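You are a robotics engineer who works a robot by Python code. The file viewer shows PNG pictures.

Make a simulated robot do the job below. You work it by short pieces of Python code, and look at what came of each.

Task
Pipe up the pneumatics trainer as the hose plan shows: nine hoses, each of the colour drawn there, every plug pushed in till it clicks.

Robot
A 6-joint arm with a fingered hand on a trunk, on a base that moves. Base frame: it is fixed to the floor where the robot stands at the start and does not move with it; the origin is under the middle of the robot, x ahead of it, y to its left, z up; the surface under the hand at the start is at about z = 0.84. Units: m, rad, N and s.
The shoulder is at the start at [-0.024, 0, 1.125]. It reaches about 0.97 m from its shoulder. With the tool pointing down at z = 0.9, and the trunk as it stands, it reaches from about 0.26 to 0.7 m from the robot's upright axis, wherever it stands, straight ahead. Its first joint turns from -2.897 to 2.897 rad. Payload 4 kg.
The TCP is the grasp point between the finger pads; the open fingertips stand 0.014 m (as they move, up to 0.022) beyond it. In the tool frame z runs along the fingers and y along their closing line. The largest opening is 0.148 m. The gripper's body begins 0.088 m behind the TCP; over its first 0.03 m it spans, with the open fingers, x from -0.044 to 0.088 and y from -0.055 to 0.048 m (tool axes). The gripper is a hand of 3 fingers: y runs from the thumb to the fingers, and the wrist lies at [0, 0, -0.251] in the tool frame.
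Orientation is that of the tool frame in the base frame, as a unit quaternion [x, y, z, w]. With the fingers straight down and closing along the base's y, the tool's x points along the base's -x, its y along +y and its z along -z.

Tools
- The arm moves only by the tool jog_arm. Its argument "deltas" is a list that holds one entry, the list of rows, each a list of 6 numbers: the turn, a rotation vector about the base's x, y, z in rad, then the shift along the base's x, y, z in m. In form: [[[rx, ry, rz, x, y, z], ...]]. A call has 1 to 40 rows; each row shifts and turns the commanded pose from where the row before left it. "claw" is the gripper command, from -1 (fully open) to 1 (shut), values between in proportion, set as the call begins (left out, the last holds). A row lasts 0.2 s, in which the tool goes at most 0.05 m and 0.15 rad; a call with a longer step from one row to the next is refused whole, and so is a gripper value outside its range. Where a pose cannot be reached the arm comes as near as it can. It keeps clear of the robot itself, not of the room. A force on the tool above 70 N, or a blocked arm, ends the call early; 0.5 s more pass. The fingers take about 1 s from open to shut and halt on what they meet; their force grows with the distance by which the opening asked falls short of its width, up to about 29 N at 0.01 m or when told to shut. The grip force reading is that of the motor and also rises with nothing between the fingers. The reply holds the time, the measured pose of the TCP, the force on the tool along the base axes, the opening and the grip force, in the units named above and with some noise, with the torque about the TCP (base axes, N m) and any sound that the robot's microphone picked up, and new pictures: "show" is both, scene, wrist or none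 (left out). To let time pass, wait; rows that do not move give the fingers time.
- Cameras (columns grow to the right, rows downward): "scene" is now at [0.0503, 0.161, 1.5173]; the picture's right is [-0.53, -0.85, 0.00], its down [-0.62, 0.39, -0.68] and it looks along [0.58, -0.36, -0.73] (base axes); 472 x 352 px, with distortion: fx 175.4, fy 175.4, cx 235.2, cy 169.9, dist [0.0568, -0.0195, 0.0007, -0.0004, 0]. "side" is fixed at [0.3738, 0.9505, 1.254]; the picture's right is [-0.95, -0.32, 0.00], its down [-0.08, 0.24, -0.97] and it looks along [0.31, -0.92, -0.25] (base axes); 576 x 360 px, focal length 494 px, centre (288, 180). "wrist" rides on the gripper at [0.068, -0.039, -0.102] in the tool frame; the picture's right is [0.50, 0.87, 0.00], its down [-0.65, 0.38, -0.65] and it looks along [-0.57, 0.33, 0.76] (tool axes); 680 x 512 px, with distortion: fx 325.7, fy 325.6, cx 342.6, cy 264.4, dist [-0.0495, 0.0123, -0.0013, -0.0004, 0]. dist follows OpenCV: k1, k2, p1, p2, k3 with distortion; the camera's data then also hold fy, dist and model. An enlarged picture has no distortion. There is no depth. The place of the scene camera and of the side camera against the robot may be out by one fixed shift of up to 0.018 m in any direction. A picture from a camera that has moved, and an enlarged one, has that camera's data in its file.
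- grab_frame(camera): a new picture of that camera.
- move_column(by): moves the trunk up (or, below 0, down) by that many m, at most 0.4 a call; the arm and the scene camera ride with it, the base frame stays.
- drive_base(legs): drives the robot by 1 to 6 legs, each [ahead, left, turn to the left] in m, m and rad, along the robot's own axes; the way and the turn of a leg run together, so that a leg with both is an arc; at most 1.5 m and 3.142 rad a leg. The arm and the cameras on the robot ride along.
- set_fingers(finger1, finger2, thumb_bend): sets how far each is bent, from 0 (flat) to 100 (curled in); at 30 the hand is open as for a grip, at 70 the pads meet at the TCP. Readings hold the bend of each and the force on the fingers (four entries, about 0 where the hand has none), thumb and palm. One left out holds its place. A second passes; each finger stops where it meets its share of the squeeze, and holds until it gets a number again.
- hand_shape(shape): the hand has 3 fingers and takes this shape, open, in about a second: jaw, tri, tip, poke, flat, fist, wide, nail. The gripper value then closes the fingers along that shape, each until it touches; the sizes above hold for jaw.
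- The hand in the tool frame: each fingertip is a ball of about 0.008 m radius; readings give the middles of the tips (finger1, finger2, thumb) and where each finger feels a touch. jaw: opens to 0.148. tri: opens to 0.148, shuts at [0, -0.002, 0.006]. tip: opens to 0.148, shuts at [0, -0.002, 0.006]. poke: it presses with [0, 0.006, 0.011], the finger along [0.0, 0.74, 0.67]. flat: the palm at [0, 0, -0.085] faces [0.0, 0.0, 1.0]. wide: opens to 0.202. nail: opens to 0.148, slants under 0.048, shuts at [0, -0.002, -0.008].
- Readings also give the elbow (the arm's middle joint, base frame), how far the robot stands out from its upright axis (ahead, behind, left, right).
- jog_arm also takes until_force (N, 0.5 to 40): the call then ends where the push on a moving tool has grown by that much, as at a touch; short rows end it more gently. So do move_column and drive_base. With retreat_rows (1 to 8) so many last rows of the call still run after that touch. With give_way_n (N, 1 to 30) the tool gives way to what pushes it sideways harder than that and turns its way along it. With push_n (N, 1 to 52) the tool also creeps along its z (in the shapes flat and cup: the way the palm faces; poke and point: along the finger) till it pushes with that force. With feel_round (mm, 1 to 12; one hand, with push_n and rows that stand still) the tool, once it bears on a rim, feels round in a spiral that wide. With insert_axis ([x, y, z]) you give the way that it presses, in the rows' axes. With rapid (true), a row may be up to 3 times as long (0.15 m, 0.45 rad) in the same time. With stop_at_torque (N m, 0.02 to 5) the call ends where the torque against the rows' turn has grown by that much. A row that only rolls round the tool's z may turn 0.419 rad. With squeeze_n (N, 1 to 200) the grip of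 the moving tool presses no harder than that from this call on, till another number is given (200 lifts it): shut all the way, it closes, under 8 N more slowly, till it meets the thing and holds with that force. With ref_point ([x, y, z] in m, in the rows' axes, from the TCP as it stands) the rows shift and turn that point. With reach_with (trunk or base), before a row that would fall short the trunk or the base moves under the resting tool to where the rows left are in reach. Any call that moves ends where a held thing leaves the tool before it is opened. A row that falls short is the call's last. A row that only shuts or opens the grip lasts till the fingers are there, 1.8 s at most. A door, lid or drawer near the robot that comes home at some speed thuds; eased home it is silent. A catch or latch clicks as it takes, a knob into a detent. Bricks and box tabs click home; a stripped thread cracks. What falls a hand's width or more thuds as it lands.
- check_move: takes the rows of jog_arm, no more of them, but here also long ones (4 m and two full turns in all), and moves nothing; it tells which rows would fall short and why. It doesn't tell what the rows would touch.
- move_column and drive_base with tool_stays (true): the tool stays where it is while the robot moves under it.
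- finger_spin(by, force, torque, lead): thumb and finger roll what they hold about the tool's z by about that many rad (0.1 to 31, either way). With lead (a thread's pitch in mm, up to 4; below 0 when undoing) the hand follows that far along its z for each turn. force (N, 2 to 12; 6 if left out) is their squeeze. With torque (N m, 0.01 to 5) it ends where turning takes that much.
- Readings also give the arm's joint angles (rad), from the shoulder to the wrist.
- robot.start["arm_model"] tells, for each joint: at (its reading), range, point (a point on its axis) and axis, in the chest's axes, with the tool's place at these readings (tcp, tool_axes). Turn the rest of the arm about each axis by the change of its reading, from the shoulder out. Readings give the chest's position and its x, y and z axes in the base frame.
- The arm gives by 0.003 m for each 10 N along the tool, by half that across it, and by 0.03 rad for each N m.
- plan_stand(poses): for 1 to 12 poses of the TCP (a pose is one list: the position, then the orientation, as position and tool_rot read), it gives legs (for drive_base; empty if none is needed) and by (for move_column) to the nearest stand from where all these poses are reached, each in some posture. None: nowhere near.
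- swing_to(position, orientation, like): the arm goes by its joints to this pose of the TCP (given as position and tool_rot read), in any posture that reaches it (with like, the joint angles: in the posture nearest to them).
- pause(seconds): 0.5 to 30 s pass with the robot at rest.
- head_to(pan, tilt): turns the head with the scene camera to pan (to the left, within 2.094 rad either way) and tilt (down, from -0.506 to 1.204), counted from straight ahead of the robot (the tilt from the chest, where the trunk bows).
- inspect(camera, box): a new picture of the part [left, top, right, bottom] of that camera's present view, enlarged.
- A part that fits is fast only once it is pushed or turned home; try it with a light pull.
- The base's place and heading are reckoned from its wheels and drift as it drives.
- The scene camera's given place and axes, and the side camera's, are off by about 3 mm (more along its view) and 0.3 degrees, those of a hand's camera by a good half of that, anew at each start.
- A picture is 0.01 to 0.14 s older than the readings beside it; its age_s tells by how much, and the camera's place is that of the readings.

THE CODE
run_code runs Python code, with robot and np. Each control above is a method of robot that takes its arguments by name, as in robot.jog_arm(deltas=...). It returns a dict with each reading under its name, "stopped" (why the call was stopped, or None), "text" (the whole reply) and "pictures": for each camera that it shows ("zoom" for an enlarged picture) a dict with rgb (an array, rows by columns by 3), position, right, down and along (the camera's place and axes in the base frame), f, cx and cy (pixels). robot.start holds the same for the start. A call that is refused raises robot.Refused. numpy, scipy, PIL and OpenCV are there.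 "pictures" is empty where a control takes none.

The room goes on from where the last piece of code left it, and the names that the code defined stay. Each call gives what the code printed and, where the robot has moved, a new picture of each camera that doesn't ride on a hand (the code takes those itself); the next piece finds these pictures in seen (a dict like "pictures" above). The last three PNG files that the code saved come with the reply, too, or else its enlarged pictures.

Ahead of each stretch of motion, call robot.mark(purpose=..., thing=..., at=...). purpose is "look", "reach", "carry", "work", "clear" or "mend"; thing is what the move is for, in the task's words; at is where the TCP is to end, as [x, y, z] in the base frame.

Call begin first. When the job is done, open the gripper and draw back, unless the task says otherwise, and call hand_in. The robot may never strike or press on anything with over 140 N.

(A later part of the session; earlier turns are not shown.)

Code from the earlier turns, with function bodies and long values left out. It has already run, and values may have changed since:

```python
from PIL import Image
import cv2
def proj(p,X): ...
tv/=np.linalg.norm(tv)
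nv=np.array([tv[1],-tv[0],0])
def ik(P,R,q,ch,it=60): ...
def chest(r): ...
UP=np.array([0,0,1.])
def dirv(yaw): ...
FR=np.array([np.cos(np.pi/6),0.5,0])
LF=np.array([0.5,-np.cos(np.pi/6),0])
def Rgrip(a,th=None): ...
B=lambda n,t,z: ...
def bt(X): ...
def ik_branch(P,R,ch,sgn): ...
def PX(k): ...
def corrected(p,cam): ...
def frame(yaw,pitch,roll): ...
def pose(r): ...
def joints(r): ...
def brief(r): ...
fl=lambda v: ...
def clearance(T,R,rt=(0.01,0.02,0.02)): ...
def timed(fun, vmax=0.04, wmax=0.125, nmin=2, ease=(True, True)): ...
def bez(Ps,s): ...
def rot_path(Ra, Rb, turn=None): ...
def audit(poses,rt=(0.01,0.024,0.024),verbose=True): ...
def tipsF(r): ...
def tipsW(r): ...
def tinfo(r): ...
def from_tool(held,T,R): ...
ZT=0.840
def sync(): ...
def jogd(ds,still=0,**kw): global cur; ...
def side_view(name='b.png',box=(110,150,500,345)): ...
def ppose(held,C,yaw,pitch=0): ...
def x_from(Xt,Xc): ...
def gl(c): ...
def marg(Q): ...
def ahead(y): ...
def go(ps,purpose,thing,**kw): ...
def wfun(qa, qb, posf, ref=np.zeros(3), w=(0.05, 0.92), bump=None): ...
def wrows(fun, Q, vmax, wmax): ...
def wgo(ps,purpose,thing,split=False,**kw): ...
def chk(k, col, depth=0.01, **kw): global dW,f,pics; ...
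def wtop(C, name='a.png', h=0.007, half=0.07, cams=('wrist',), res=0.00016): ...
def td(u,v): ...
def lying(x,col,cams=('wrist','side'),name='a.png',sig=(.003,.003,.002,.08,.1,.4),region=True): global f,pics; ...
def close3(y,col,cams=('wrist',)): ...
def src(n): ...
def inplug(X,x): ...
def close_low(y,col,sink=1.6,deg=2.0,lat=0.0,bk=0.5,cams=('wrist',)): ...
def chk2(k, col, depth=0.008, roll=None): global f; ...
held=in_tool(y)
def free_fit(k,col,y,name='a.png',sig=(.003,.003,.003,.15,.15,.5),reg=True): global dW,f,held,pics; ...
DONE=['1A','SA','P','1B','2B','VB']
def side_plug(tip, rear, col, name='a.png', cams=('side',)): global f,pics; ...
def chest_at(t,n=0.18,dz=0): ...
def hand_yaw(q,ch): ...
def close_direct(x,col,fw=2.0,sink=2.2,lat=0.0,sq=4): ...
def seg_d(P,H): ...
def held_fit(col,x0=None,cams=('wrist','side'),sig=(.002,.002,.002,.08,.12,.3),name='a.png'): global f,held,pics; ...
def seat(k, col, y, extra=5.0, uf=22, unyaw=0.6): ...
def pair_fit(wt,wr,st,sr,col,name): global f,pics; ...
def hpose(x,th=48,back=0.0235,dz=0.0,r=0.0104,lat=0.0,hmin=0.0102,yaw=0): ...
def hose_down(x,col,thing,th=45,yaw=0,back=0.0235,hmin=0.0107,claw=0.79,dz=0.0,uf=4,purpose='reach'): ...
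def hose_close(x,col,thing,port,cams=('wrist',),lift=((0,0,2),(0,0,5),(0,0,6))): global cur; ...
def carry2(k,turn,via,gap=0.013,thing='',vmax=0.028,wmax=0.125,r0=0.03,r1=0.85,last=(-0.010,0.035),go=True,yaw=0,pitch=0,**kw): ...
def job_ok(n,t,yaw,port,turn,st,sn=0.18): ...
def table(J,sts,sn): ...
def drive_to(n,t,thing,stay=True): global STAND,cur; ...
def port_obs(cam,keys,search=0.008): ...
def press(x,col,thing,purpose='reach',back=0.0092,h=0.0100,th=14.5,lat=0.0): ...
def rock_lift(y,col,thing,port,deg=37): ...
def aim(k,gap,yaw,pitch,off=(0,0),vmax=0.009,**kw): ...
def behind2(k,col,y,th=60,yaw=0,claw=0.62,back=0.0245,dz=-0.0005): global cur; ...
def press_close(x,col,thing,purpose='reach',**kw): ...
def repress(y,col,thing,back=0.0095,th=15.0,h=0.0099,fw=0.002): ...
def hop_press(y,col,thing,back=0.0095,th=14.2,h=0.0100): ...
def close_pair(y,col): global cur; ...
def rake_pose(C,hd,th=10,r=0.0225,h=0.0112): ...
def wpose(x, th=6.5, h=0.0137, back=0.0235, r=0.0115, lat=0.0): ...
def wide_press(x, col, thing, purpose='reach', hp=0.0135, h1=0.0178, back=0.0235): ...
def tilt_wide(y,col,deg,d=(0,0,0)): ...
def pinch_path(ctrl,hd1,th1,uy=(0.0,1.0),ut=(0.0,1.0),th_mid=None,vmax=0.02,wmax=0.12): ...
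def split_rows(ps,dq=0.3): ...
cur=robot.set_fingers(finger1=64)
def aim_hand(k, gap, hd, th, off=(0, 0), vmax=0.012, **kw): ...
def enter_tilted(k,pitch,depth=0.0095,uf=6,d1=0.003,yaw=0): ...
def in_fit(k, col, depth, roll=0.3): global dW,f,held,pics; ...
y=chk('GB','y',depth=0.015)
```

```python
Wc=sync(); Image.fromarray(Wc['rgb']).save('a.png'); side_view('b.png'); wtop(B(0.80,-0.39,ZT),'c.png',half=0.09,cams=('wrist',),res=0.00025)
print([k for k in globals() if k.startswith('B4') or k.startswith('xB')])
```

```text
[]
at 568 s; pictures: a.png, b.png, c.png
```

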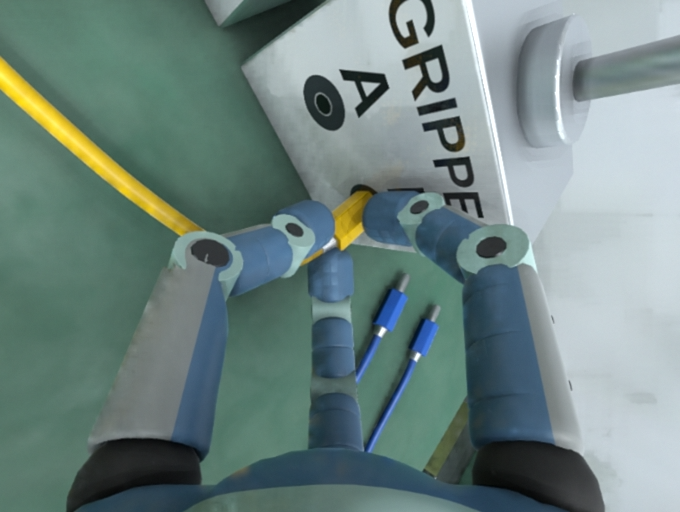

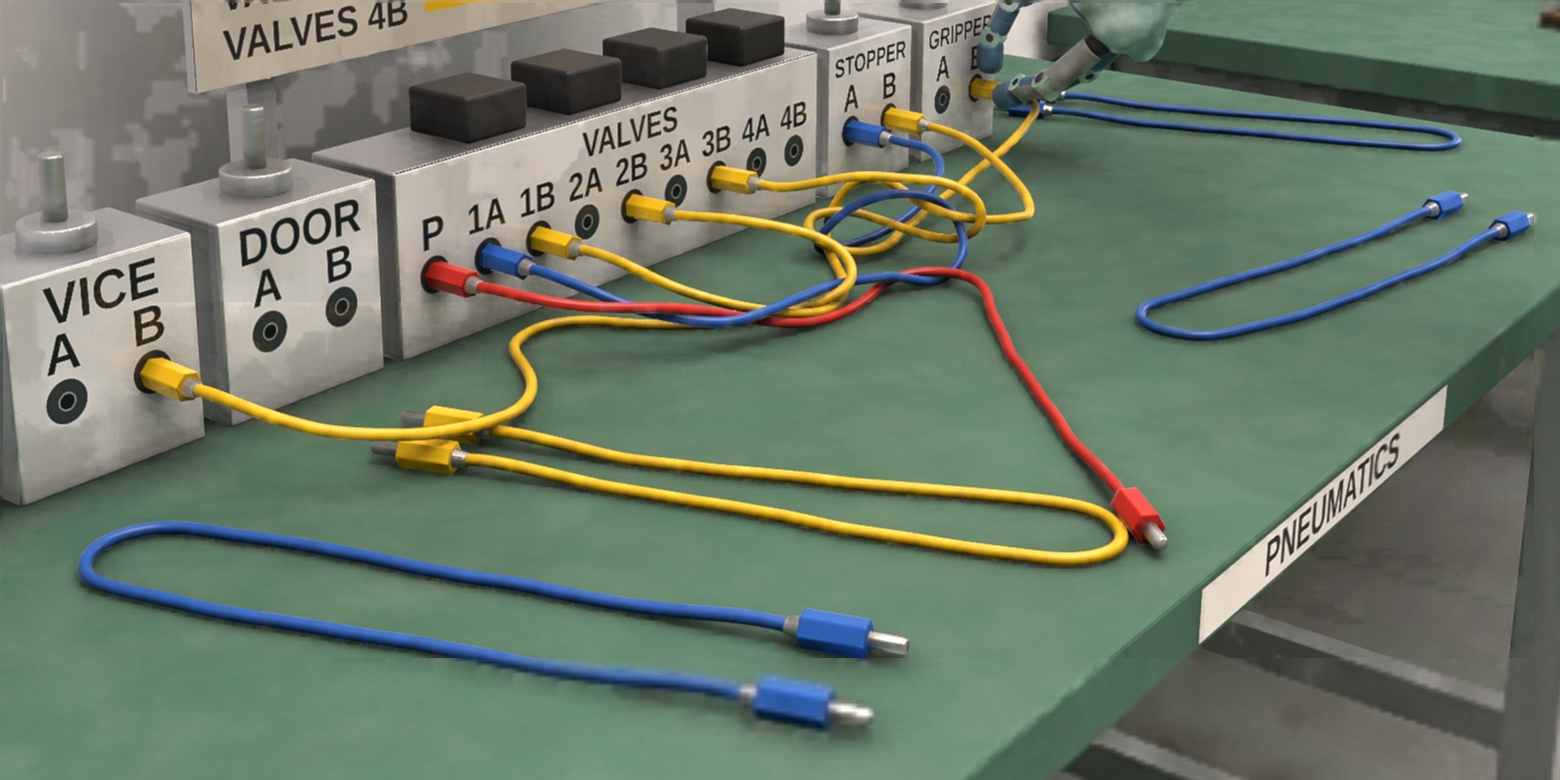

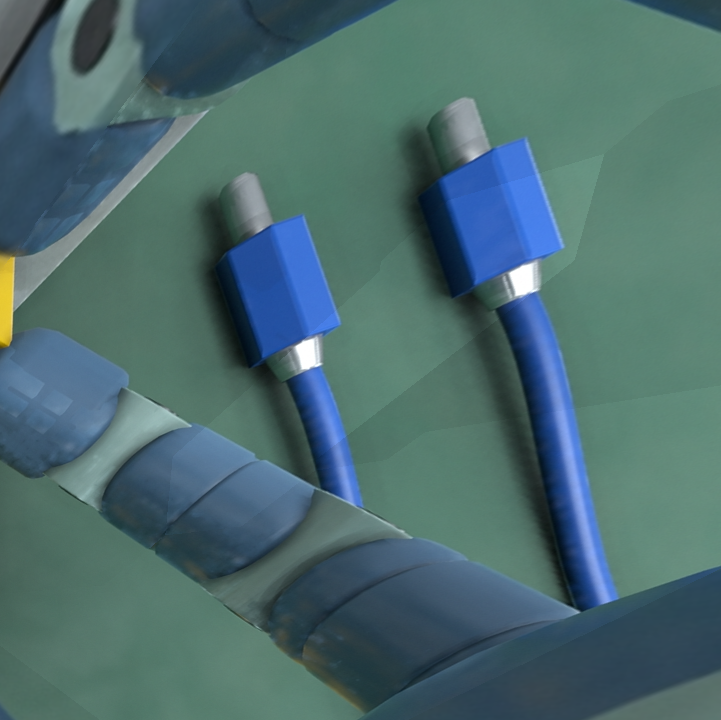

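```python
xr=lying(x_from(td(450,100),td(517,296)),'b',cams=('wrist',),name='a.png')
xl=lying(x_from(td(239,177),td(303,372)),'b',cams=('wrist',),name='b.png')
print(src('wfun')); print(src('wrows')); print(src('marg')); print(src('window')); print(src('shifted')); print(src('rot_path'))
```

```text
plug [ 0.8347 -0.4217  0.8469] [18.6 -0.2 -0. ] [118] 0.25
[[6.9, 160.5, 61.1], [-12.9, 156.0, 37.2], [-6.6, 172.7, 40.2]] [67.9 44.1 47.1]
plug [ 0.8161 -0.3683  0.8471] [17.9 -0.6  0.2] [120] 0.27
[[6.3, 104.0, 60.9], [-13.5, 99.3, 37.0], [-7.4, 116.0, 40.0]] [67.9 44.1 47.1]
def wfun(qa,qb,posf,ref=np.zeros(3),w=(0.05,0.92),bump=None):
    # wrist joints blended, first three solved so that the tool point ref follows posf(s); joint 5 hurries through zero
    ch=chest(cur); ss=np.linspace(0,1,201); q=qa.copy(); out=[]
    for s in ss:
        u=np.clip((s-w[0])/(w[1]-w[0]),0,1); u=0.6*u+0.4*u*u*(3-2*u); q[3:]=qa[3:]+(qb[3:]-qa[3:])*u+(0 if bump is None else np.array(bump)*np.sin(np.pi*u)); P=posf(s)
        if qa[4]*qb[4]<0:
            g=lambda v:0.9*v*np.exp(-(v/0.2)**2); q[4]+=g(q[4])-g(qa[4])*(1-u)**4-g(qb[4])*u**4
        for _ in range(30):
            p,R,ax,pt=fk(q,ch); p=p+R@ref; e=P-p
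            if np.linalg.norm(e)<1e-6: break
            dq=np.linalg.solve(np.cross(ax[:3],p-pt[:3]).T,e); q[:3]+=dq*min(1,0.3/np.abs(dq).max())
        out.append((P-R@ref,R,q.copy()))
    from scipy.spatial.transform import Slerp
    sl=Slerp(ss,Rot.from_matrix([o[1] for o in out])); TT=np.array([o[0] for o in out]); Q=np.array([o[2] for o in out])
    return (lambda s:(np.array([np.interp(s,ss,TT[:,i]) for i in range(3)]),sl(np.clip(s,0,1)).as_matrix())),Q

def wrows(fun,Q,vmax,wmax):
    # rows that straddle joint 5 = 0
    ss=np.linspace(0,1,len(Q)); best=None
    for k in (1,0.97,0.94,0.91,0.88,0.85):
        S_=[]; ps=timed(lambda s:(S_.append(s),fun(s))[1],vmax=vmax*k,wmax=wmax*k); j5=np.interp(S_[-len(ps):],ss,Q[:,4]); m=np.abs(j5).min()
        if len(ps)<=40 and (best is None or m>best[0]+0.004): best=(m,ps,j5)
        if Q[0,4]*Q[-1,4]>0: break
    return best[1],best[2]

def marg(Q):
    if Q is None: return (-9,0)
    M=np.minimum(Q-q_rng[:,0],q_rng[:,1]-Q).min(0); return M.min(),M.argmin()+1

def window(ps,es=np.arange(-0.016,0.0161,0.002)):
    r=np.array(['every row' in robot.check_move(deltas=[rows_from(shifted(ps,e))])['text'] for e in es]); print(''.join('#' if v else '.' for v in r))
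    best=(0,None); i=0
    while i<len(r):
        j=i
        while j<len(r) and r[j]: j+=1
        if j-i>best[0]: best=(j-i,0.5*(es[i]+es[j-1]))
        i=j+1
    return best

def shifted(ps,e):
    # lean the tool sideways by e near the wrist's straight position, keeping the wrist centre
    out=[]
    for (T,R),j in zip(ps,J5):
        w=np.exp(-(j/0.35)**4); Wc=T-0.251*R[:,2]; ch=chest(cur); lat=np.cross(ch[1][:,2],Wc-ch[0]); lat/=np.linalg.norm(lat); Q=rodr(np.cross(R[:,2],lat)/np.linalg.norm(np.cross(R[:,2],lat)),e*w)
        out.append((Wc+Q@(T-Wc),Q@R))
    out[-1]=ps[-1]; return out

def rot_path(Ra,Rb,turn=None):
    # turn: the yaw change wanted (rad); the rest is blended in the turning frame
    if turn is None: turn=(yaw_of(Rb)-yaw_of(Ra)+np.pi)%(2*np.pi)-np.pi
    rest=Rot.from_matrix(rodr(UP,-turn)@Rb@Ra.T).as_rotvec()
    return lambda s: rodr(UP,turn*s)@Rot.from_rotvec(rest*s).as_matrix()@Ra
at 568 s; pictures: a.png, b.png
```

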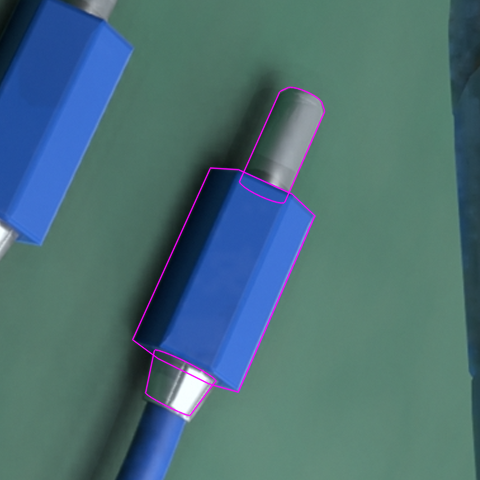

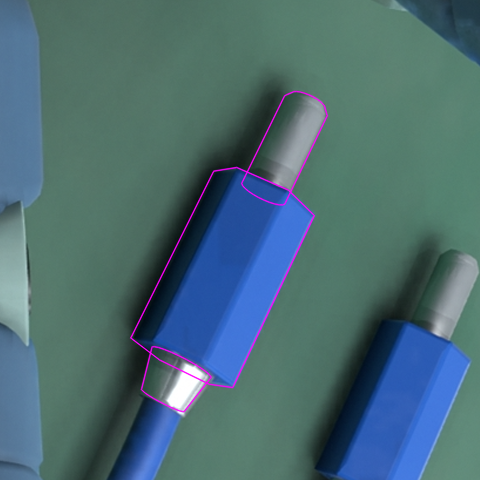

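```python
ch=chest(cur)
for nm,x in (('r',xr),('l',xl)):
    for th in (5,20,35,50):
        T,R=wpose(x,th=th)
        print(nm,th,np.round(clearance(T,R,(0.042,0.019,0.019)),3),[ik_branch(T,R,ch,s).round(2) for s in (1,)],np.round(marg(ik_branch(T,R,ch,1)[None]),2))
for k in ('GA','3A','4A'):
  for hd in (0,10,20):
    for th in (40,50):
        R=Rgrip(dirv(np.radians(hd)),np.radians(th)); T=PX(k)-0.046*nv+0.008*UP
        print(k,hd,th,[ik_branch(T,R,ch,s).round(2) for s in (1,-1)])
```

```text
r 5 [0.031 0.002] [array([0.84, 1.35, 0.53, 0.13, 1.15, 0.2 ])] [0.5 3. ]
r 20 [0.044 0.002] [array([ 0.91,  1.17,  0.97,  0.46,  0.78, -0.12])] [0.89 2.  ]
r 35 [0.064 0.001] [array([ 0.98,  1.12,  1.19,  1.  ,  0.65, -0.66])] [0.94 2.  ]
r 50 [0.086 0.001] [array([ 1.04,  1.15,  1.29,  1.5 ,  0.76, -1.18])] [0.9 2. ]
l 5 [-0.005  0.002] [array([0.78, 1.15, 0.96, 0.13, 0.93, 0.24])] [0.91 2.  ]
l 20 [0.019 0.002] [array([ 0.85,  1.04,  1.25,  0.53,  0.62, -0.16])] [1.02 2.  ]
l 35 [0.045 0.001] [array([ 0.92,  1.02,  1.43,  1.2 ,  0.55, -0.84])] [1.04 2.  ]
l 50 [0.057 0.001] [array([ 0.98,  1.06,  1.53,  1.72,  0.72, -1.39])] [1. 2.]
GA 0 40 [array([ 0.62,  0.76,  1.99,  2.61,  0.4 , -1.77]), array([ 0.62,  0.76,  1.99, -0.53, -0.4 ,  1.37])]
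GA 0 50 [array([ 0.63,  0.81,  2.07,  2.76,  0.68, -1.94]), array([ 0.63,  0.81,  2.07, -0.38, -0.68,  1.2 ])]
GA 10 40 [array([ 0.68,  0.77,  1.95,  2.23,  0.44, -1.59]), array([ 0.68,  0.77,  1.95, -0.91, -0.44,  1.55])]
GA 10 50 [array([ 0.71,  0.82,  2.02,  2.45,  0.69, -1.84]), array([ 0.71,  0.82,  2.02, -0.7 , -0.69,  1.3 ])]
GA 20 40 [array([ 0.72,  0.79,  1.89,  1.9 ,  0.5 , -1.45]), array([ 0.72,  0.79,  1.89, -1.24, -0.5 ,  1.69])]
GA 20 50 [array([ 0.77,  0.84,  1.95,  2.14,  0.72, -1.73]), array([ 0.77,  0.84,  1.95, -1.01, -0.72,  1.41])]
3A 0 40 [array([-0.06,  0.78,  1.89, -2.3 ,  0.37, -2.57]), array([-0.06,  0.78,  1.89,  0.84, -0.37,  0.57])]
3A 0 50 [array([-0.09,  0.82,  1.97, -2.53,  0.63, -2.31]), array([-0.09,  0.82,  1.97,  0.61, -0.63,  0.83])]
3A 10 40 [array([-0.01,  0.77,  1.92, -2.75,  0.33, -2.32]), array([-0.01,  0.77,  1.92,  0.39, -0.33,  0.83])]
3A 10 50 [array([-0.02,  0.81,  2.01, -2.87,  0.62, -2.19]), array([-0.02,  0.81,  2.01,  0.27, -0.62,  0.96])]
3A 20 40 [array([ 0.05,  0.76,  1.93,  3.05,  0.32, -2.03]), array([ 0.05,  0.76,  1.93, -0.1 , -0.32,  1.11])]
3A 20 50 [array([ 0.05,  0.8 ,  2.02,  3.08,  0.62, -2.07]), array([ 0.05,  0.8 ,  2.02, -0.06, -0.62,  1.07])]
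4A 0 40 [array([ 0.11,  0.74,  1.99, -2.71,  0.38, -2.3 ]), array([ 0.11,  0.74,  1.99,  0.43, -0.38,  0.84])]
4A 0 50 [array([ 0.09,  0.79,  2.07, -2.81,  0.67, -2.18]), array([ 0.09,  0.79,  2.07,  0.33, -0.67,  0.97])]
4A 10 40 [array([ 0.17,  0.74,  2.01, -3.14,  0.37, -2.08]), array([ 0.17,  0.74,  2.01,  0.  , -0.37,  1.06])]
4A 10 50 [array([ 0.17,  0.79,  2.09, -3.13,  0.67, -2.08]), array([ 0.17,  0.79,  2.09,  0.01, -0.67,  1.06])]
4A 20 40 [array([ 0.23,  0.74,  2.  ,  2.72,  0.38, -1.86]), array([ 0.23,  0.74,  2.  , -0.42, -0.38,  1.28])]
4A 20 50 [array([ 0.24,  0.79,  2.08,  2.83,  0.68, -1.99]), array([ 0.24,  0.79,  2.08, -0.31, -0.68,  1.15])]
at 568 s; pictures: none, as the robot has not moved
```

```python
T,R=pose(cur); robot.mark(purpose='clear',thing='plug seated in GRIPPER B',at=fl(T-0.018*nv+0.03*UP))
jogd([(-9,0,0.5),(-6,0,4),(-6,-1,12),(-5,-3,16)],claw=0.62)
def path_to(Th,Rh,mid,ur=(0.0,0.9),turn=None,vmax=0.04,wmax=0.12,dq=0.3):
    Ta,Ra=pose(cur); rp=rot_path(Ra,Rh,None if turn is None else np.radians(turn))
    def fun(s):
        u=np.clip((s-ur[0])/(ur[1]-ur[0]),0,1); return bez([Ta]+list(mid)+[Th],s),rp(0.6*u+0.4*u*u*(3-2*u))
    return split_rows(timed(fun,vmax=vmax,wmax=wmax),dq)
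Th,Rh=wpose(xr,th=5,h=0.0137+0.028)
ps=path_to(Th,Rh,[pose(cur)[0]-0.06*tv+0.02*UP-0.01*nv,Th-0.04*nv-0.01*tv+0.03*UP],ur=(0.1,0.95)); audit(ps,(0.026,0.026,0.026))
```

```text
t 568.9 stopped None TCP [ 0.7582 -0.2715  0.927 ] F [0.  0.2 0.4] q [ 0.81  0.75  2.01  2.28  0.64 -1.71]
  bend [63.0, 62.0, 62.0] ff [0.0, 0.1, 0.1, 0.0, 0.0, 0.1] gf 0.0 tips [[0.0188, 0.0113, 0.0065], [-0.0199, 0.0105, 0.0057], [0.001, -0.0224, 0.0057]]
  >> joints allow a turn about the tool's z of: [4.712, -1.222]
  moved [-15.1  -2.7  31.3]
audit {'n': 13.0, 'err': 0.0, 'lim': 0.576, 'j5': 0.471, 'dq': 0.244, 'box': 0.018, 'table': 0.03} q_end [0.84 1.27 0.62 0.13 1.15 0.19]
at 569 s; pictures: scene, side
```

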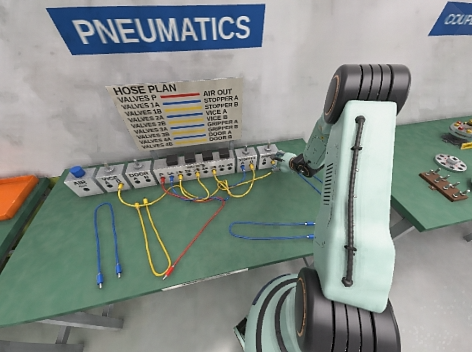

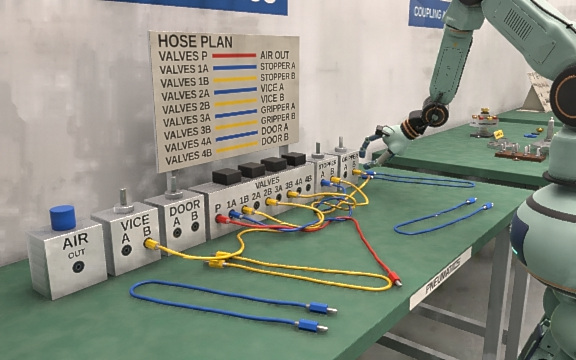

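```python
if go(ps,'reach','blue hose for 3A - GRIPPER A, first plug',squeeze_n=8):
    cur=robot.set_fingers(finger1=52,finger2=64,thumb_bend=64); brief(cur); print(tipsF(cur).round(1).tolist())
    x=lying(xr,'b',cams=('wrist',),sig=(.003,.003,.0005,.05,.02,.2))
```

```text
t 572.2 stopped None TCP [ 0.8175 -0.4278  0.8896] F [0.1 0.1 0.3] q [0.84 1.27 0.6  0.13 1.16 0.19]
  bend [63.0, 62.0, 62.0] ff [0.0, 0.0, 0.1, 0.1, 0.1, 0.1] gf 0.1 tips [[0.0188, 0.0113, 0.0065], [-0.0199, 0.0105, 0.0057], [0.001, -0.0224, 0.0057]]
  >> joints allow a turn about the tool's z of: [2.793, -3.142]
  miss mm [ 0.1 -0.2  1.4] mrad [ 3.  -0.5  0. ]
t 573.5 stopped None TCP [ 0.8173 -0.4277  0.8895] F [-0.6 -0.6 -0.4] q [0.84 1.27 0.61 0.13 1.16 0.19]
  bend [56.0, 64.0, 64.0] ff [0.1, 0.0, 0.0, 0.0, 0.0, 0.0] gf 0.1 tips [[0.0309, 0.0171, 0.0062], [-0.0171, 0.0094, 0.0064], [-0.0002, -0.019, 0.0064]]
  >> mean force: [-0.22, -0.22, 0.27]
[[35.3, 0.6, 6.2], [-10.1, -16.7, 6.4], [-9.7, 16.4, 6.4]]
plug [ 0.8354 -0.4209  0.8478] [18.  -1.9  3.6] [164] 0.22
[[18.3, 0.8, 38.9], [-26.8, -17.1, 34.8], [-26.7, 16.0, 34.8]] [46.7 42.6 42.6]
at 573 s; pictures: scene, side, a.png
```

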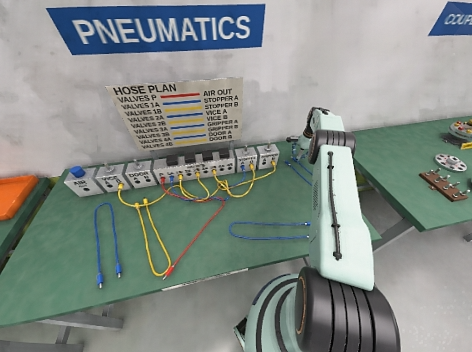

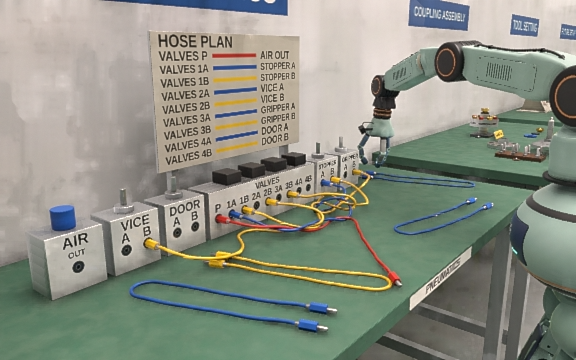

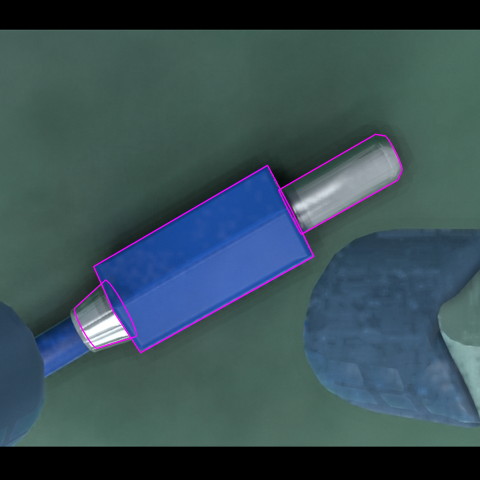

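```python
g=robot.grab_frame(camera='wrist'); print(list(g.keys())); print(g['text'][:400]); Wc=corrected(g['pictures']['wrist'],'wrist')
T,R=pose(cur); im=Wc['rgb'].copy()
for fr_,c_ in ((0.0353,(255,0,0)),(0.0417,(255,255,0))):
    Xc=T+R@(fr_*FR+[0,0,0.006]); uv=proj(Wc,Xc)[0]; rr=Wc['f']*0.008/((Xc-Wc['position'])@Wc['along']); cv2.circle(im,(int(uv[0]),int(uv[1])),int(rr),c_,1)
Image.fromarray(im).resize((1360,1024)).save('a.png')
```

```text
['stopped', 'text', 'taken', 'pictures']
taken
at 573 s; pictures: a.png
```

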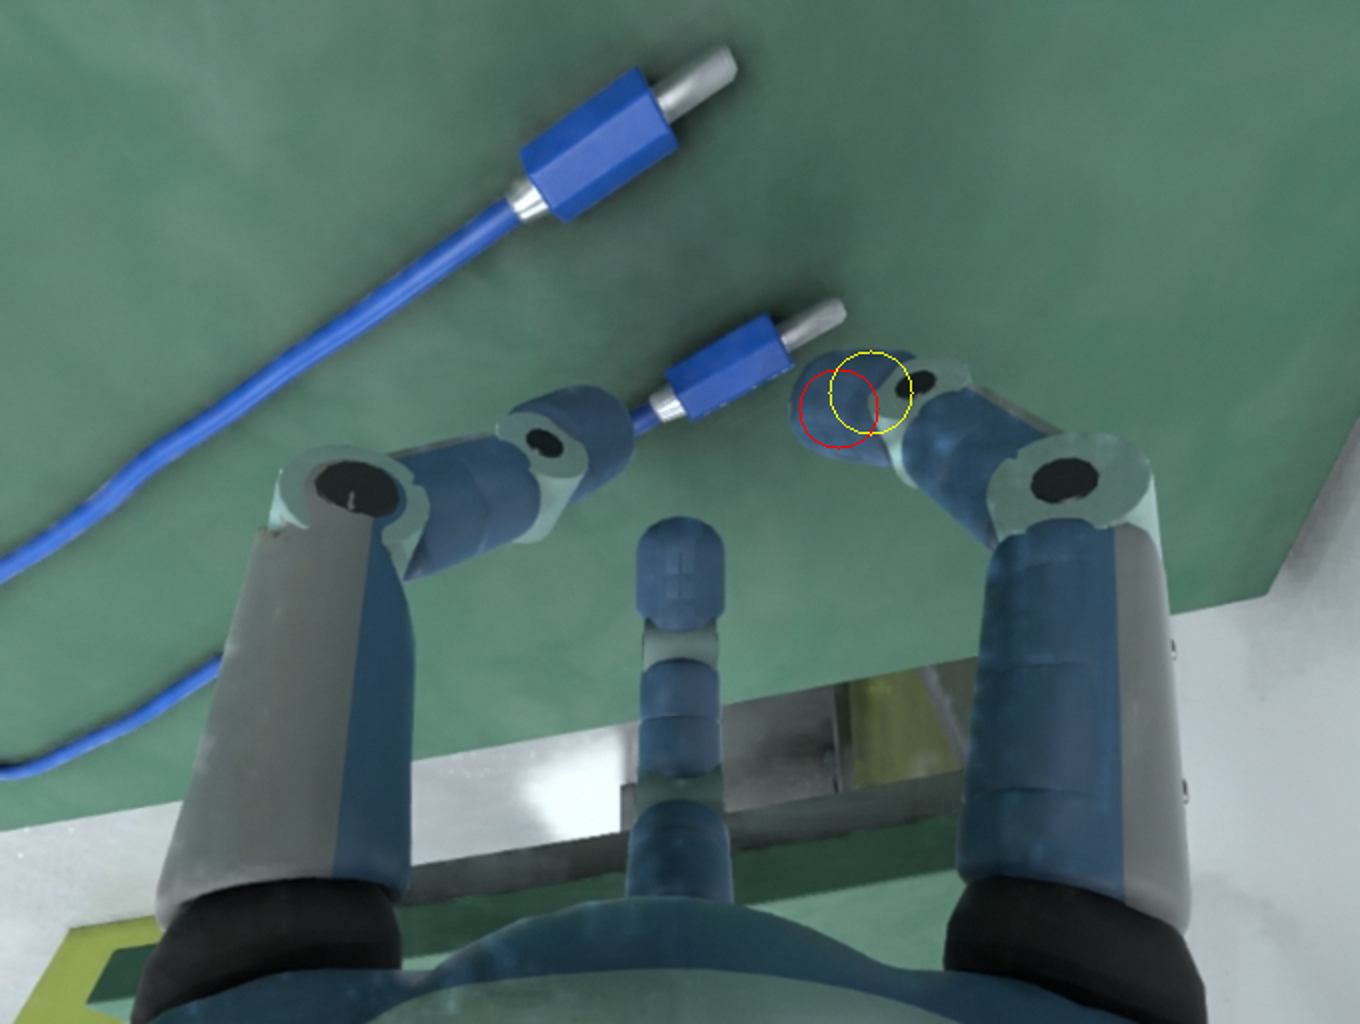

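```python
Tg,Rg=wpose(x,th=4,h=0.0137+0.014); Ta,Ra=pose(cur); rp=rot_path(Ra,Rg)
go([(Ta+(Tg-Ta)*s,rp(s)) for s in (0.3,0.7,1)],'reach','blue hose for 3A - GRIPPER A, first plug'); print(tipsF(cur).round(1).tolist())
if tipsF(cur)[0,0]>40:
    y=wide_press(x,'b','blue hose for 3A - GRIPPER A, first plug',h1=0.0160)
```

```text
t 574.6 stopped None TCP [ 0.8172 -0.4267  0.8721] F [-0.3  0.7  0.6] q [0.84 1.32 0.56 0.11 1.17 0.22]
  bend [52.0, 64.0, 64.0] ff [0.0, 0.0, 0.1, 0.1, 0.0, 0.0] gf 0.0 tips [[0.0349, 0.0189, 0.0065], [-0.0171, 0.0094, 0.0064], [-0.0002, -0.019, 0.0064]]
  >> joints allow a turn about the tool's z of: [2.793, -3.142]
  miss mm [-0.9 -0.2 -2. ] mrad [ 3.1 -1.6 -1. ]
[[39.7, 1.1, 6.5], [-10.1, -16.7, 6.4], [-9.7, 16.4, 6.4]]
at 575 s; pictures: scene, side
```

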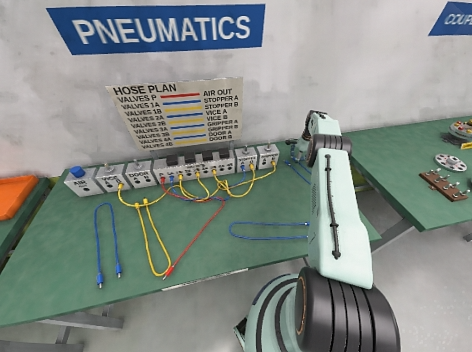

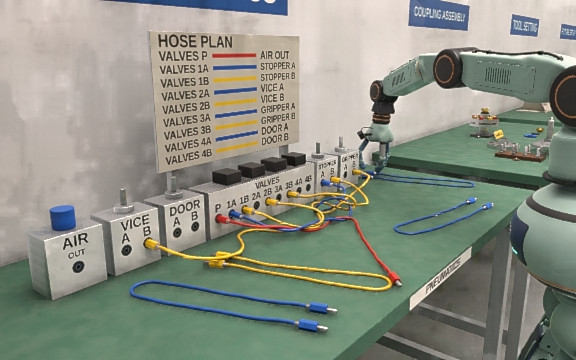

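```python
def wide_press(x,col,thing,purpose='reach',hp=0.0135,h1=0.0160,back=0.0235):
    w=tipsF(cur); th=np.degrees(np.arcsin((h1-hp+(w[0,2]-6)*1e-3)/((w[0,0]+5.75)*1e-3))); Tg,Rg=wpose(x,th=th,h=hp,back=back,lat=-0.7e-3*w[0,1]); Ta,Ra=pose(cur); rp=rot_path(Ra,Rg); H=Ta[2]-Tg[2]
    print('tilt',round(th,1),[inplug(Tg+Rg@np.array(t),x).tolist() for t in cur['fingertips']])
    ps=timed(lambda s:(bez([Ta,Tg+0.6*H*UP,Tg+0.3*H*UP,Tg],s),rp(min(1,s/0.7))),vmax=0.008,nmin=4); audit(ps,(0.042,0.019,0.019))
    if not go(ps,purpose,thing): return x
    tinfo(cur); x=x.copy(); x[4]=-0.21; x[2]=ZT+0.0098; y=lying(x,col,cams=('wrist',),sig=(.002,.002,.0005,.05,.04,.2)); F=frame(y[3],y[4],0); print('pitched',np.array([F.T@(t-y[:3])*1e3 for t in tipsW(cur)]).round(1).tolist()); return y
x=lying(x,'b',cams=('wrist',),sig=(.003,.003,.0005,.05,.02,.2),name='b.png')
y=wide_press(x,'b','blue hose for 3A - GRIPPER A, first plug',back=0.023)
```

```text
plug [ 0.8345 -0.4232  0.8482] [ 18.   -1.3 -22.5] [102] 0.37
[[21.6, 2.4, 21.2], [-28.1, -15.2, 17.8], [-27.5, 17.9, 17.9]] [29.4 26.  26.1]
tilt 3.8 [[22.4, 0.3, 16.0], [-27.3, -17.4, 12.8], [-26.9, 15.6, 12.8]]
audit {'n': 4.0, 'err': 0.0, 'lim': 0.477, 'j5': 1.175, 'dq': 0.026, 'box': 0.032, 'table': 0.002} q_end [0.84 1.36 0.51 0.11 1.18 0.22]
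t 575.8 stopped None TCP [ 0.8183 -0.4288  0.8615] F [ 0.4 -0.   1.1] q [0.84 1.36 0.52 0.12 1.18 0.22]
  bend [52.0, 64.0, 64.0] ff [2.1, 0.1, 0.0, 0.0, 0.1, 0.0] gf 1.2 tips [[0.0361, 0.0217, 0.0057], [-0.0171, 0.0094, 0.0064], [-0.0002, -0.019, 0.0064]]
  >> touch: [[0.0379, 0.0196, 0.0153], -, -]
  >> joints allow a turn about the tool's z of: [2.793, -3.142]
  miss mm [0.4 0.6 1.6] mrad [ 2.6 -6.2 -1.3]
  touch f1 [42.6  2.  15.3] h 8.6
plug [ 0.8344 -0.4217  0.8503] [ 19.6 -13.2  -3.3] [142] 0.24
[[23.5, -3.4, 7.9], [-29.0, -17.7, 3.3], [-27.6, 15.3, 3.4]] [18.1 13.6 13.6]
pitched [[21.1, -3.4, 13.0], [-29.0, -17.7, -3.4], [-27.6, 15.3, -3.0]]
at 576 s; pictures: scene, side, b.png, a.png
```

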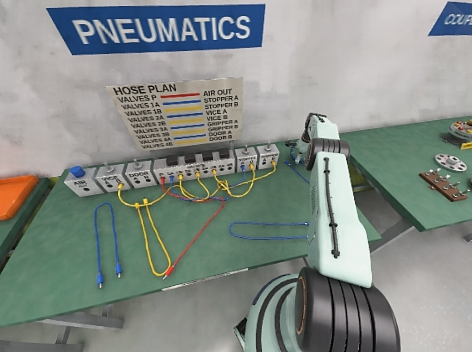

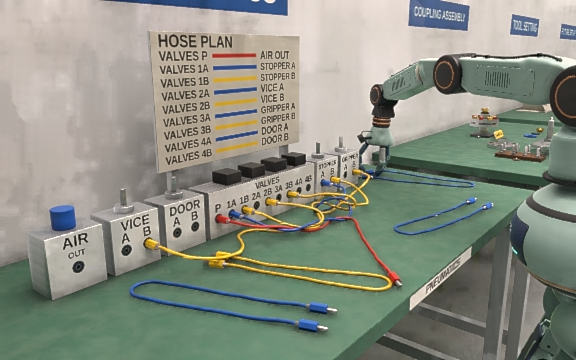

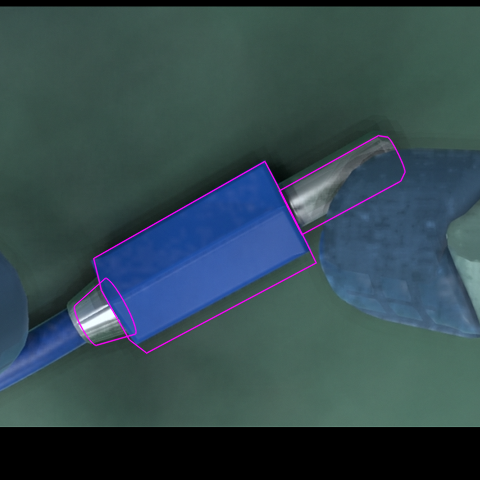

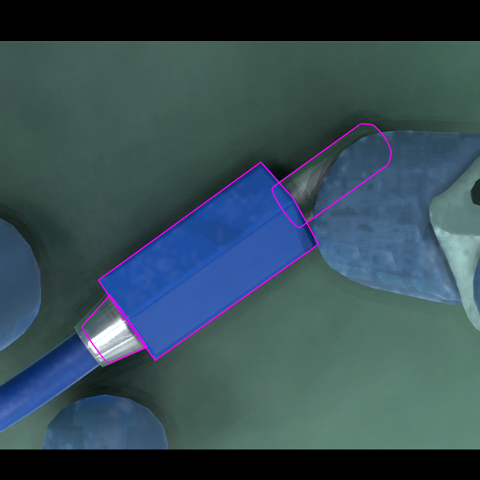

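```python
cur=robot.set_fingers(finger2=70,thumb_bend=70); brief(cur); tinfo(cur); print(tipsF(cur).round(1).tolist())
y=held_fit('b',x0=y,cams=('wrist',),sig=(.002,.002,.001,.06,.06,.3))
```

```text
t 577.2 stopped None TCP [ 0.8186 -0.4289  0.8615] F [ 0.  -0.6  2.4] q [0.84 1.36 0.5  0.11 1.18 0.22]
  bend [51.0, 68.0, 70.0] ff [2.4, 0.0, 0.1, 0.0, 0.0, 0.0] gf 1.6 tips [[0.0366, 0.0204, 0.0058], [-0.01, 0.0059, 0.0064], [0.0005, -0.0096, 0.0073]]
  >> mean force: [0.43, 0.23, 2.47]
  >> touch: [[0.0385, 0.0178, 0.0151], -, -]
  touch f1 [42.2  3.8 15.1] h 9.3
[[41.9, 0.6, 5.8], [-5.7, -10.1, 6.4], [-4.4, 8.6, 7.3]]
plug [ 0.8345 -0.4233  0.8504] [ 22.4 -14.1  -3.6] [136] 0.19
tips [[22.1, -2.6, 13.1], [-23.7, -9.4, -2.3], [-20.7, 9.1, -2.4]] pitch in hand 72.0 yaw 4.6
at 577 s; pictures: scene, side, a.png
```

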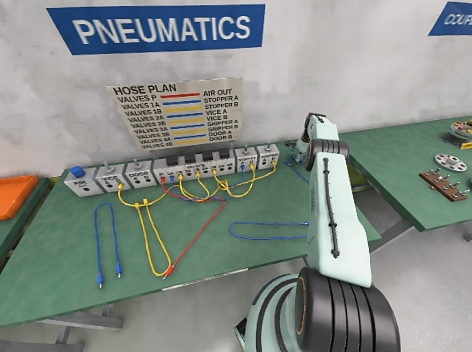

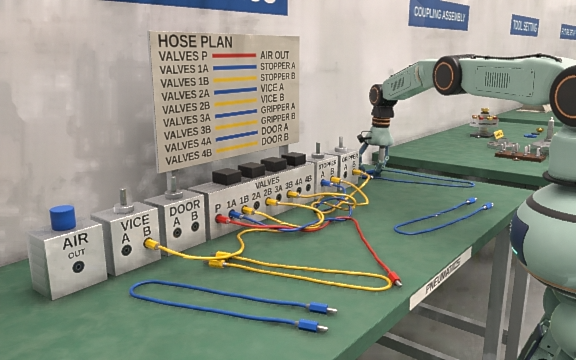

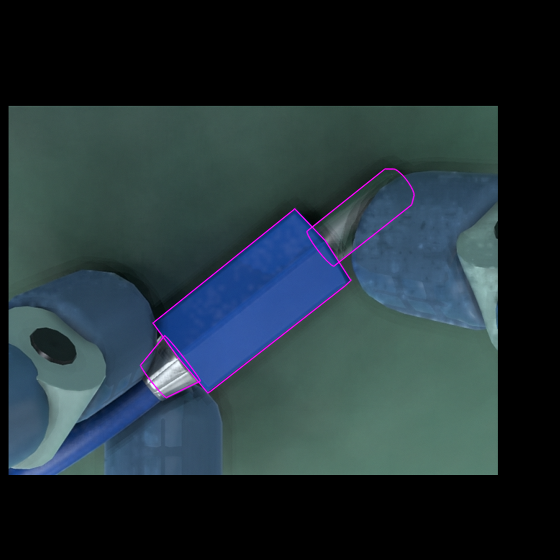

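```python
P0=tipsW(cur)[1:].mean(0)
ps=split_rows(pinch_path([P0+0.004*UP,P0+0.018*UP-0.006*dirv(y[3])],21,36,wmax=0.10),0.25); audit(ps,(0.042,0.012,0.012))
go(ps,'carry','blue hose: first plug to 3A'); print(tipsF(cur).round(1).tolist())
y=held_fit('b',cams=('wrist',),sig=(.002,.002,.002,.08,.15,.3))
```

```text
audit {'n': 8.0, 'err': 0.0, 'lim': 0.596, 'j5': 0.699, 'dq': 0.182, 'box': 0.035, 'table': 0.004} q_end [ 1.    1.09  1.21  1.01  0.7  -0.71]
t 579.2 stopped None TCP [ 0.8082 -0.4327  0.8785] F [ 1.  -0.5 -0.5] q [ 1.    1.09  1.2   1.    0.7  -0.71]
  bend [52.0, 68.0, 70.0] ff [0.0, 0.0, 0.0, 0.0, 0.0, 0.1] gf 0.1 tips [[0.0361, 0.0212, 0.006], [-0.01, 0.0059, 0.0064], [0.0005, -0.0096, 0.0073]]
  >> joints allow a turn about the tool's z of: [3.665, -2.269]
  miss mm [-0.2  0.7 -1.5] mrad [-2.7  5.3  4.4]
[[41.9, -0.3, 6.0], [-5.7, -10.1, 6.4], [-4.4, 8.6, 7.3]]
plug [ 0.8282 -0.4264  0.8794] [21.7 20.   0.6] [123] 0.24
tips [[21.9, 0.4, 12.4], [-23.8, -9.1, -0.9], [-22.1, 9.6, -1.5]] pitch in hand 74.2 yaw 0.4
at 579 s; pictures: scene, side, a.png
```

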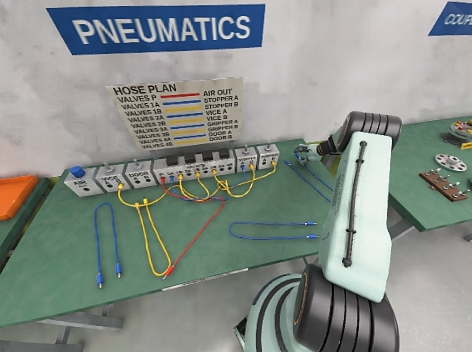

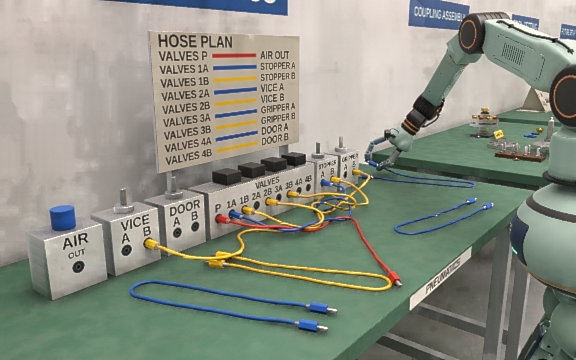

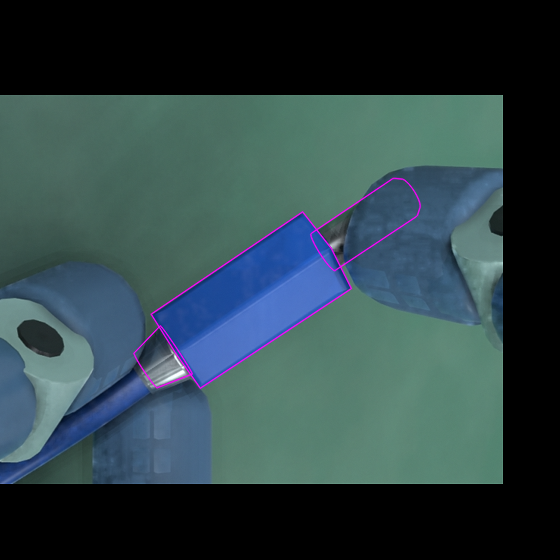

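```python
cur=robot.set_fingers(finger1=64); brief(cur); tinfo(cur); print(tipsF(cur).round(1).tolist())
x0=y.copy(); P=tipsW(cur)[1:].mean(0); x0[4]=np.radians(8); x0[:3]=P+frame(x0[3],x0[4],0)@np.array([0.023,0,0.001])
y=held_fit('b',x0=x0,cams=('wrist',),sig=(.002,.002,.004,.08,.2,.3))
```

```text
t 580.5 stopped None TCP [ 0.8083 -0.4324  0.8783] F [ 0.3  0.1 -0.5] q [ 1.    1.09  1.2   1.    0.7  -0.71]
  bend [54.0, 68.0, 70.0] ff [0.2, 0.1, 0.0, 0.0, 0.0, 0.1] gf 0.2 tips [[0.0311, 0.0183, 0.0088], [-0.0091, 0.0055, 0.007], [0.0005, -0.0096, 0.0073]]
  >> mean force: [0.1, 0.23, -0.19]
[[36.1, -0.3, 8.8], [-5.1, -9.3, 7.0], [-4.4, 8.6, 7.3]]
plug [ 0.829  -0.4266  0.8737] [21.7  7.3 -3.9] [98] 0.26
tips [[15.2, 1.2, 17.2], [-21.9, -7.6, -0.8], [-21.0, 10.3, -0.7]] pitch in hand 61.6 yaw 0.5
at 581 s; pictures: scene, side, a.png
```

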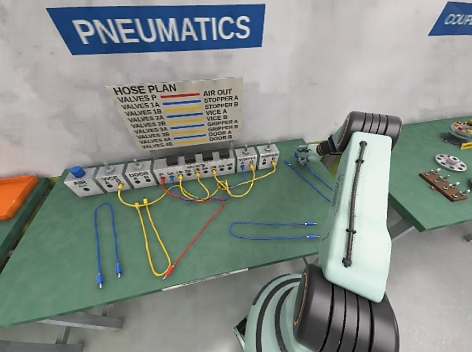

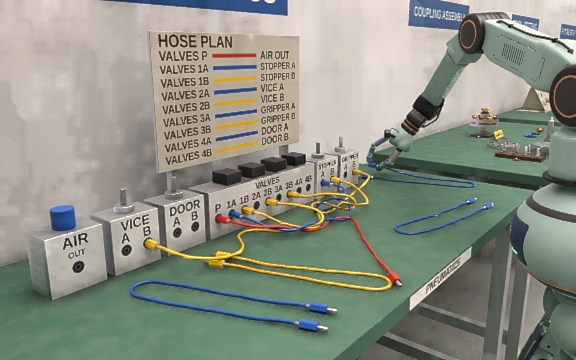

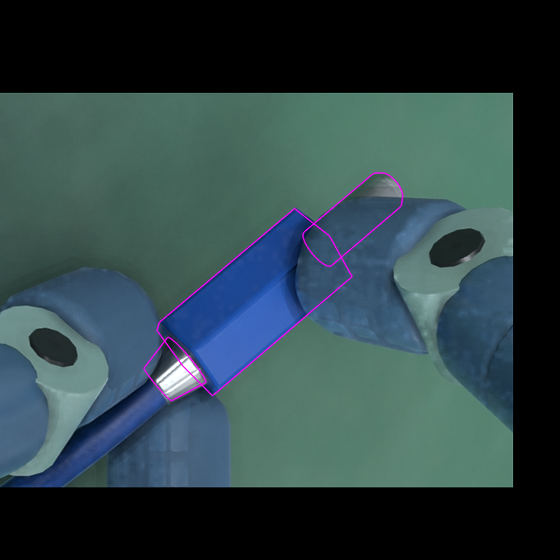

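```python
P0=tipsW(cur)[1:].mean(0); a=dirv(y[3])
ps=split_rows(pinch_path([P0+0.025*UP-0.004*a,P0+0.06*UP-0.035*a],23,40,vmax=0.008),0.25); audit(ps,(0.03,0.012,0.012))
go(ps,'carry','blue hose: first plug to 3A'); print(tipsF(cur).round(1).tolist())
def x_pinch(pih,yaw=0,roll=0):
    T,R=pose(cur); a=R@(np.sin(np.radians(pih))*FR+np.cos(np.radians(pih))*np.array([0,0,1.])); a=np.cos(np.radians(yaw))*a+np.sin(np.radians(yaw))*(R@LF)
    yw=np.arctan2(a@tv,a@nv); pt=np.arcsin(a[2]); return np.r_[tipsW(cur)[1:].mean(0)+frame(yw,pt,0)@np.array([0.0225,0,0.001]),yw,pt,roll]
y=held_fit('b',x0=x_pinch(54),cams=('wrist',),sig=(.002,.002,.004,.1,.2,.3))
```

```text
audit {'n': 11.0, 'err': 0.0, 'lim': 0.978, 'j5': 0.708, 'dq': 0.019, 'box': 0.082, 'table': 0.023} q_end [ 1.08  0.96  1.34  1.08  0.79 -0.85]
t 583.5 stopped None TCP [ 0.7754 -0.4458  0.9381] F [0.2 0.2 0.6] q [ 1.08  0.96  1.34  1.08  0.79 -0.86]
  bend [57.0, 68.0, 70.0] ff [2.4, 0.0, 0.1, 0.1, 0.1, 0.1] gf 0.8 tips [[0.0255, 0.0149, 0.0079], [-0.0097, 0.0062, 0.0069], [0.0005, -0.0096, 0.0073]]
  >> touch: [[0.0259, 0.0139, 0.0162], -, -]
  >> joints allow a turn about the tool's z of: [3.84, -2.094]
  miss mm [ 0.1  0.3 -0.6] mrad [-3.5 -0.4 -4.7]
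[[29.5, -0.2, 7.9], [-5.3, -10.2, 6.9], [-4.4, 8.6, 7.3]]
plug [ 0.797  -0.4392  0.9359] [23.  12.1 -4. ] [92] 0.24
tips [[9.3, 1.9, 15.2], [-21.9, -8.2, -0.2], [-20.9, 10.6, -0.2]] pitch in hand 62.0 yaw 0.1
at 583 s; pictures: scene, side, a.png
```

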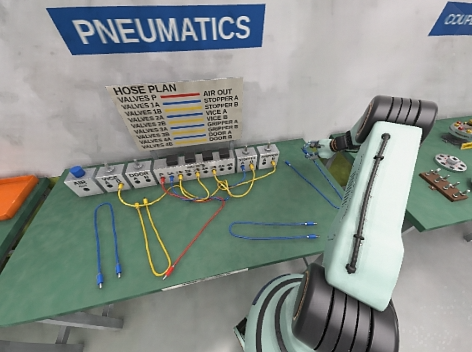

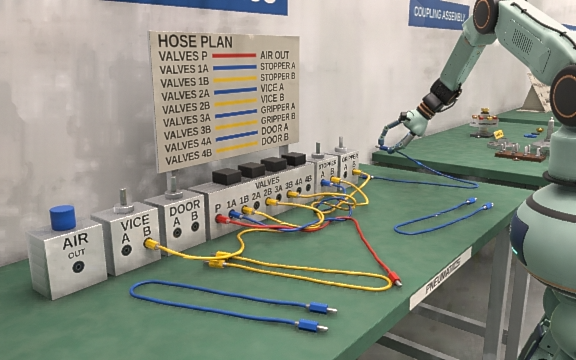

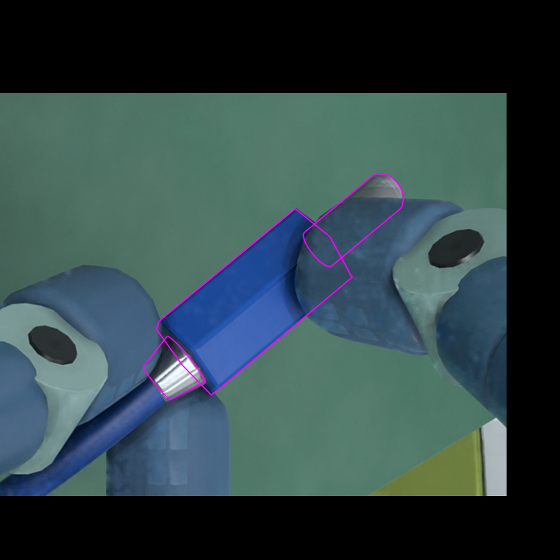

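```python
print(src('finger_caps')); ahead(y)
def wcarry2(k,via,sg=-1,gap=0.02,pitch=0,yaw=0,last=(-0.015,0.04),bump=None,vmax=0.028,wmax=0.11,w=(0.08,0.85),dz=0.0):
    Ta,Ra=pose(cur); ch=chest(cur); qa=ik(Ta,Ra,joints(cur),ch)[0]; Ca=Ta+Ra@held[0]; a=frame(np.radians(yaw),np.radians(pitch),0)[:,0]; Cb=PX(k)-nv*gap-0.030*a+dz*UP; Tb,Rb=ppose(held,Cb,yaw,pitch)
    qb=ik_branch(Tb,Rb,ch,sg); ctrl=[Ca]+[B(*v) for v in via]+[Cb+last[0]*nv+last[1]*UP,Cb]
    fun,Q=wfun(qa,qb,lambda s:bez(ctrl,s),ref=held[0],bump=bump,w=w); ps,globals()['J5']=wrows(fun,Q,vmax,wmax); ps[-1]=(Tb,Rb)
    print('q',qa.round(2),'->',qb.round(2),'margin',np.round(marg(Q),2),'rows',len(ps),'clear',np.round(np.min([clearance(*p,(0.03,0.012,0.012)) for p in ps[2:]],0),3))
    for p in ps[::3]+[ps[-1]]:
        x=from_tool(held,*p); print('  ',bt(x[:3]).round(3),np.degrees(x[3:]).round(),round(clearance(*p,(0.03,0.012,0.012))[0],3))
    return ps
ps=wcarry2('3A',[(0.68,-0.44,0.98),(0.62,-0.25,0.98),(0.62,0.05,0.98)],pitch=14,yaw=0,gap=0.022,dz=0.006)
```

```text
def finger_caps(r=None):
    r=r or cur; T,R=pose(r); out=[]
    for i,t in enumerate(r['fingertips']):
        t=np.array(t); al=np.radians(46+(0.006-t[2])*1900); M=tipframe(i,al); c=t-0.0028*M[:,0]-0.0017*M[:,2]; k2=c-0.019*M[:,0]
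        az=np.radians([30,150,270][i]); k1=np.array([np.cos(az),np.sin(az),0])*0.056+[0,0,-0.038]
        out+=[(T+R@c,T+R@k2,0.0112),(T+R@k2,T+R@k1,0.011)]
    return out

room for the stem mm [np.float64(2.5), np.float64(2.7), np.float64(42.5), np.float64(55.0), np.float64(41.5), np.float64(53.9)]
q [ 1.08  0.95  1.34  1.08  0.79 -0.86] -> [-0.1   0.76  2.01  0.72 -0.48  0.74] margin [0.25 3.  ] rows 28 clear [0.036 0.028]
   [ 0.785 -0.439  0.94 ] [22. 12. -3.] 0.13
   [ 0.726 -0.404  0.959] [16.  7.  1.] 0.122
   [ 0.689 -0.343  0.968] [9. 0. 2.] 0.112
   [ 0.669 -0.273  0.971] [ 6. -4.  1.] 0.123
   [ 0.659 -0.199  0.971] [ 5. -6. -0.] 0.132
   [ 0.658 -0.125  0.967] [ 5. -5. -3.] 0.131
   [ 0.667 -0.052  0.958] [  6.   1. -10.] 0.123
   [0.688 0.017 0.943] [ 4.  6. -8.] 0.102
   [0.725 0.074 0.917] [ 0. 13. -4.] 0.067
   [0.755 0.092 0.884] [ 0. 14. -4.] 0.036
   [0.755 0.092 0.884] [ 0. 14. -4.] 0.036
at 583 s; pictures: none, as the robot has not moved
```

```python
ok=wgo(ps,'carry','blue hose: first plug to 3A'); print(ok,tipsF(cur).round(1).tolist()); tinfo(cur)
if ok: y=free_fit('3A','b',from_tool(held,*pose(cur)))
```

```text
....########.#.........
t 589.3 stopped None TCP [0.7323 0.0926 0.8858] F [-2.  -0.2  0.7] q [-0.1   0.76  2.01  0.69 -0.48  0.76]
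  bend [57.0, 68.0, 70.0] ff [3.6, 0.1, 0.0, 0.0, 0.0, 0.0] gf 1.4 tips [[0.0272, 0.0149, 0.0083], [-0.0097, 0.0062, 0.0069], [0.0005, -0.0096, 0.0073]]
  >> touch: [[0.025, 0.0153, 0.0159], -, -]
  >> joints allow a turn about the tool's z of: [2.269, -3.665]
  miss mm [-1.1 -1.1 -1. ] mrad [ 1.8 -0.3  6.6]
True [[31.0, 0.7, 8.3], [-5.3, -10.2, 6.9], [-4.4, 8.6, 7.3]]
  touch f1 [29.3 -0.8 15.9] h 54.2
  wrist reg [-0.2 -0.9 -0.6] [('2B', np.float64(10.96), 49), ('3A', np.float64(11.0), 72)]
   side reg [-0. -0. -0.] 2
plug [0.7535 0.0905 0.8847] [-2.4 12.6 45.2] [75, 54] 0.24
tip vs port [-23.7  -2.2   6.3]
tips [[10.7, 3.0, 13.7], [-21.1, -9.2, -3.0], [-20.9, 9.6, -2.7]]
at 590 s; pictures: scene, side, a.png
```

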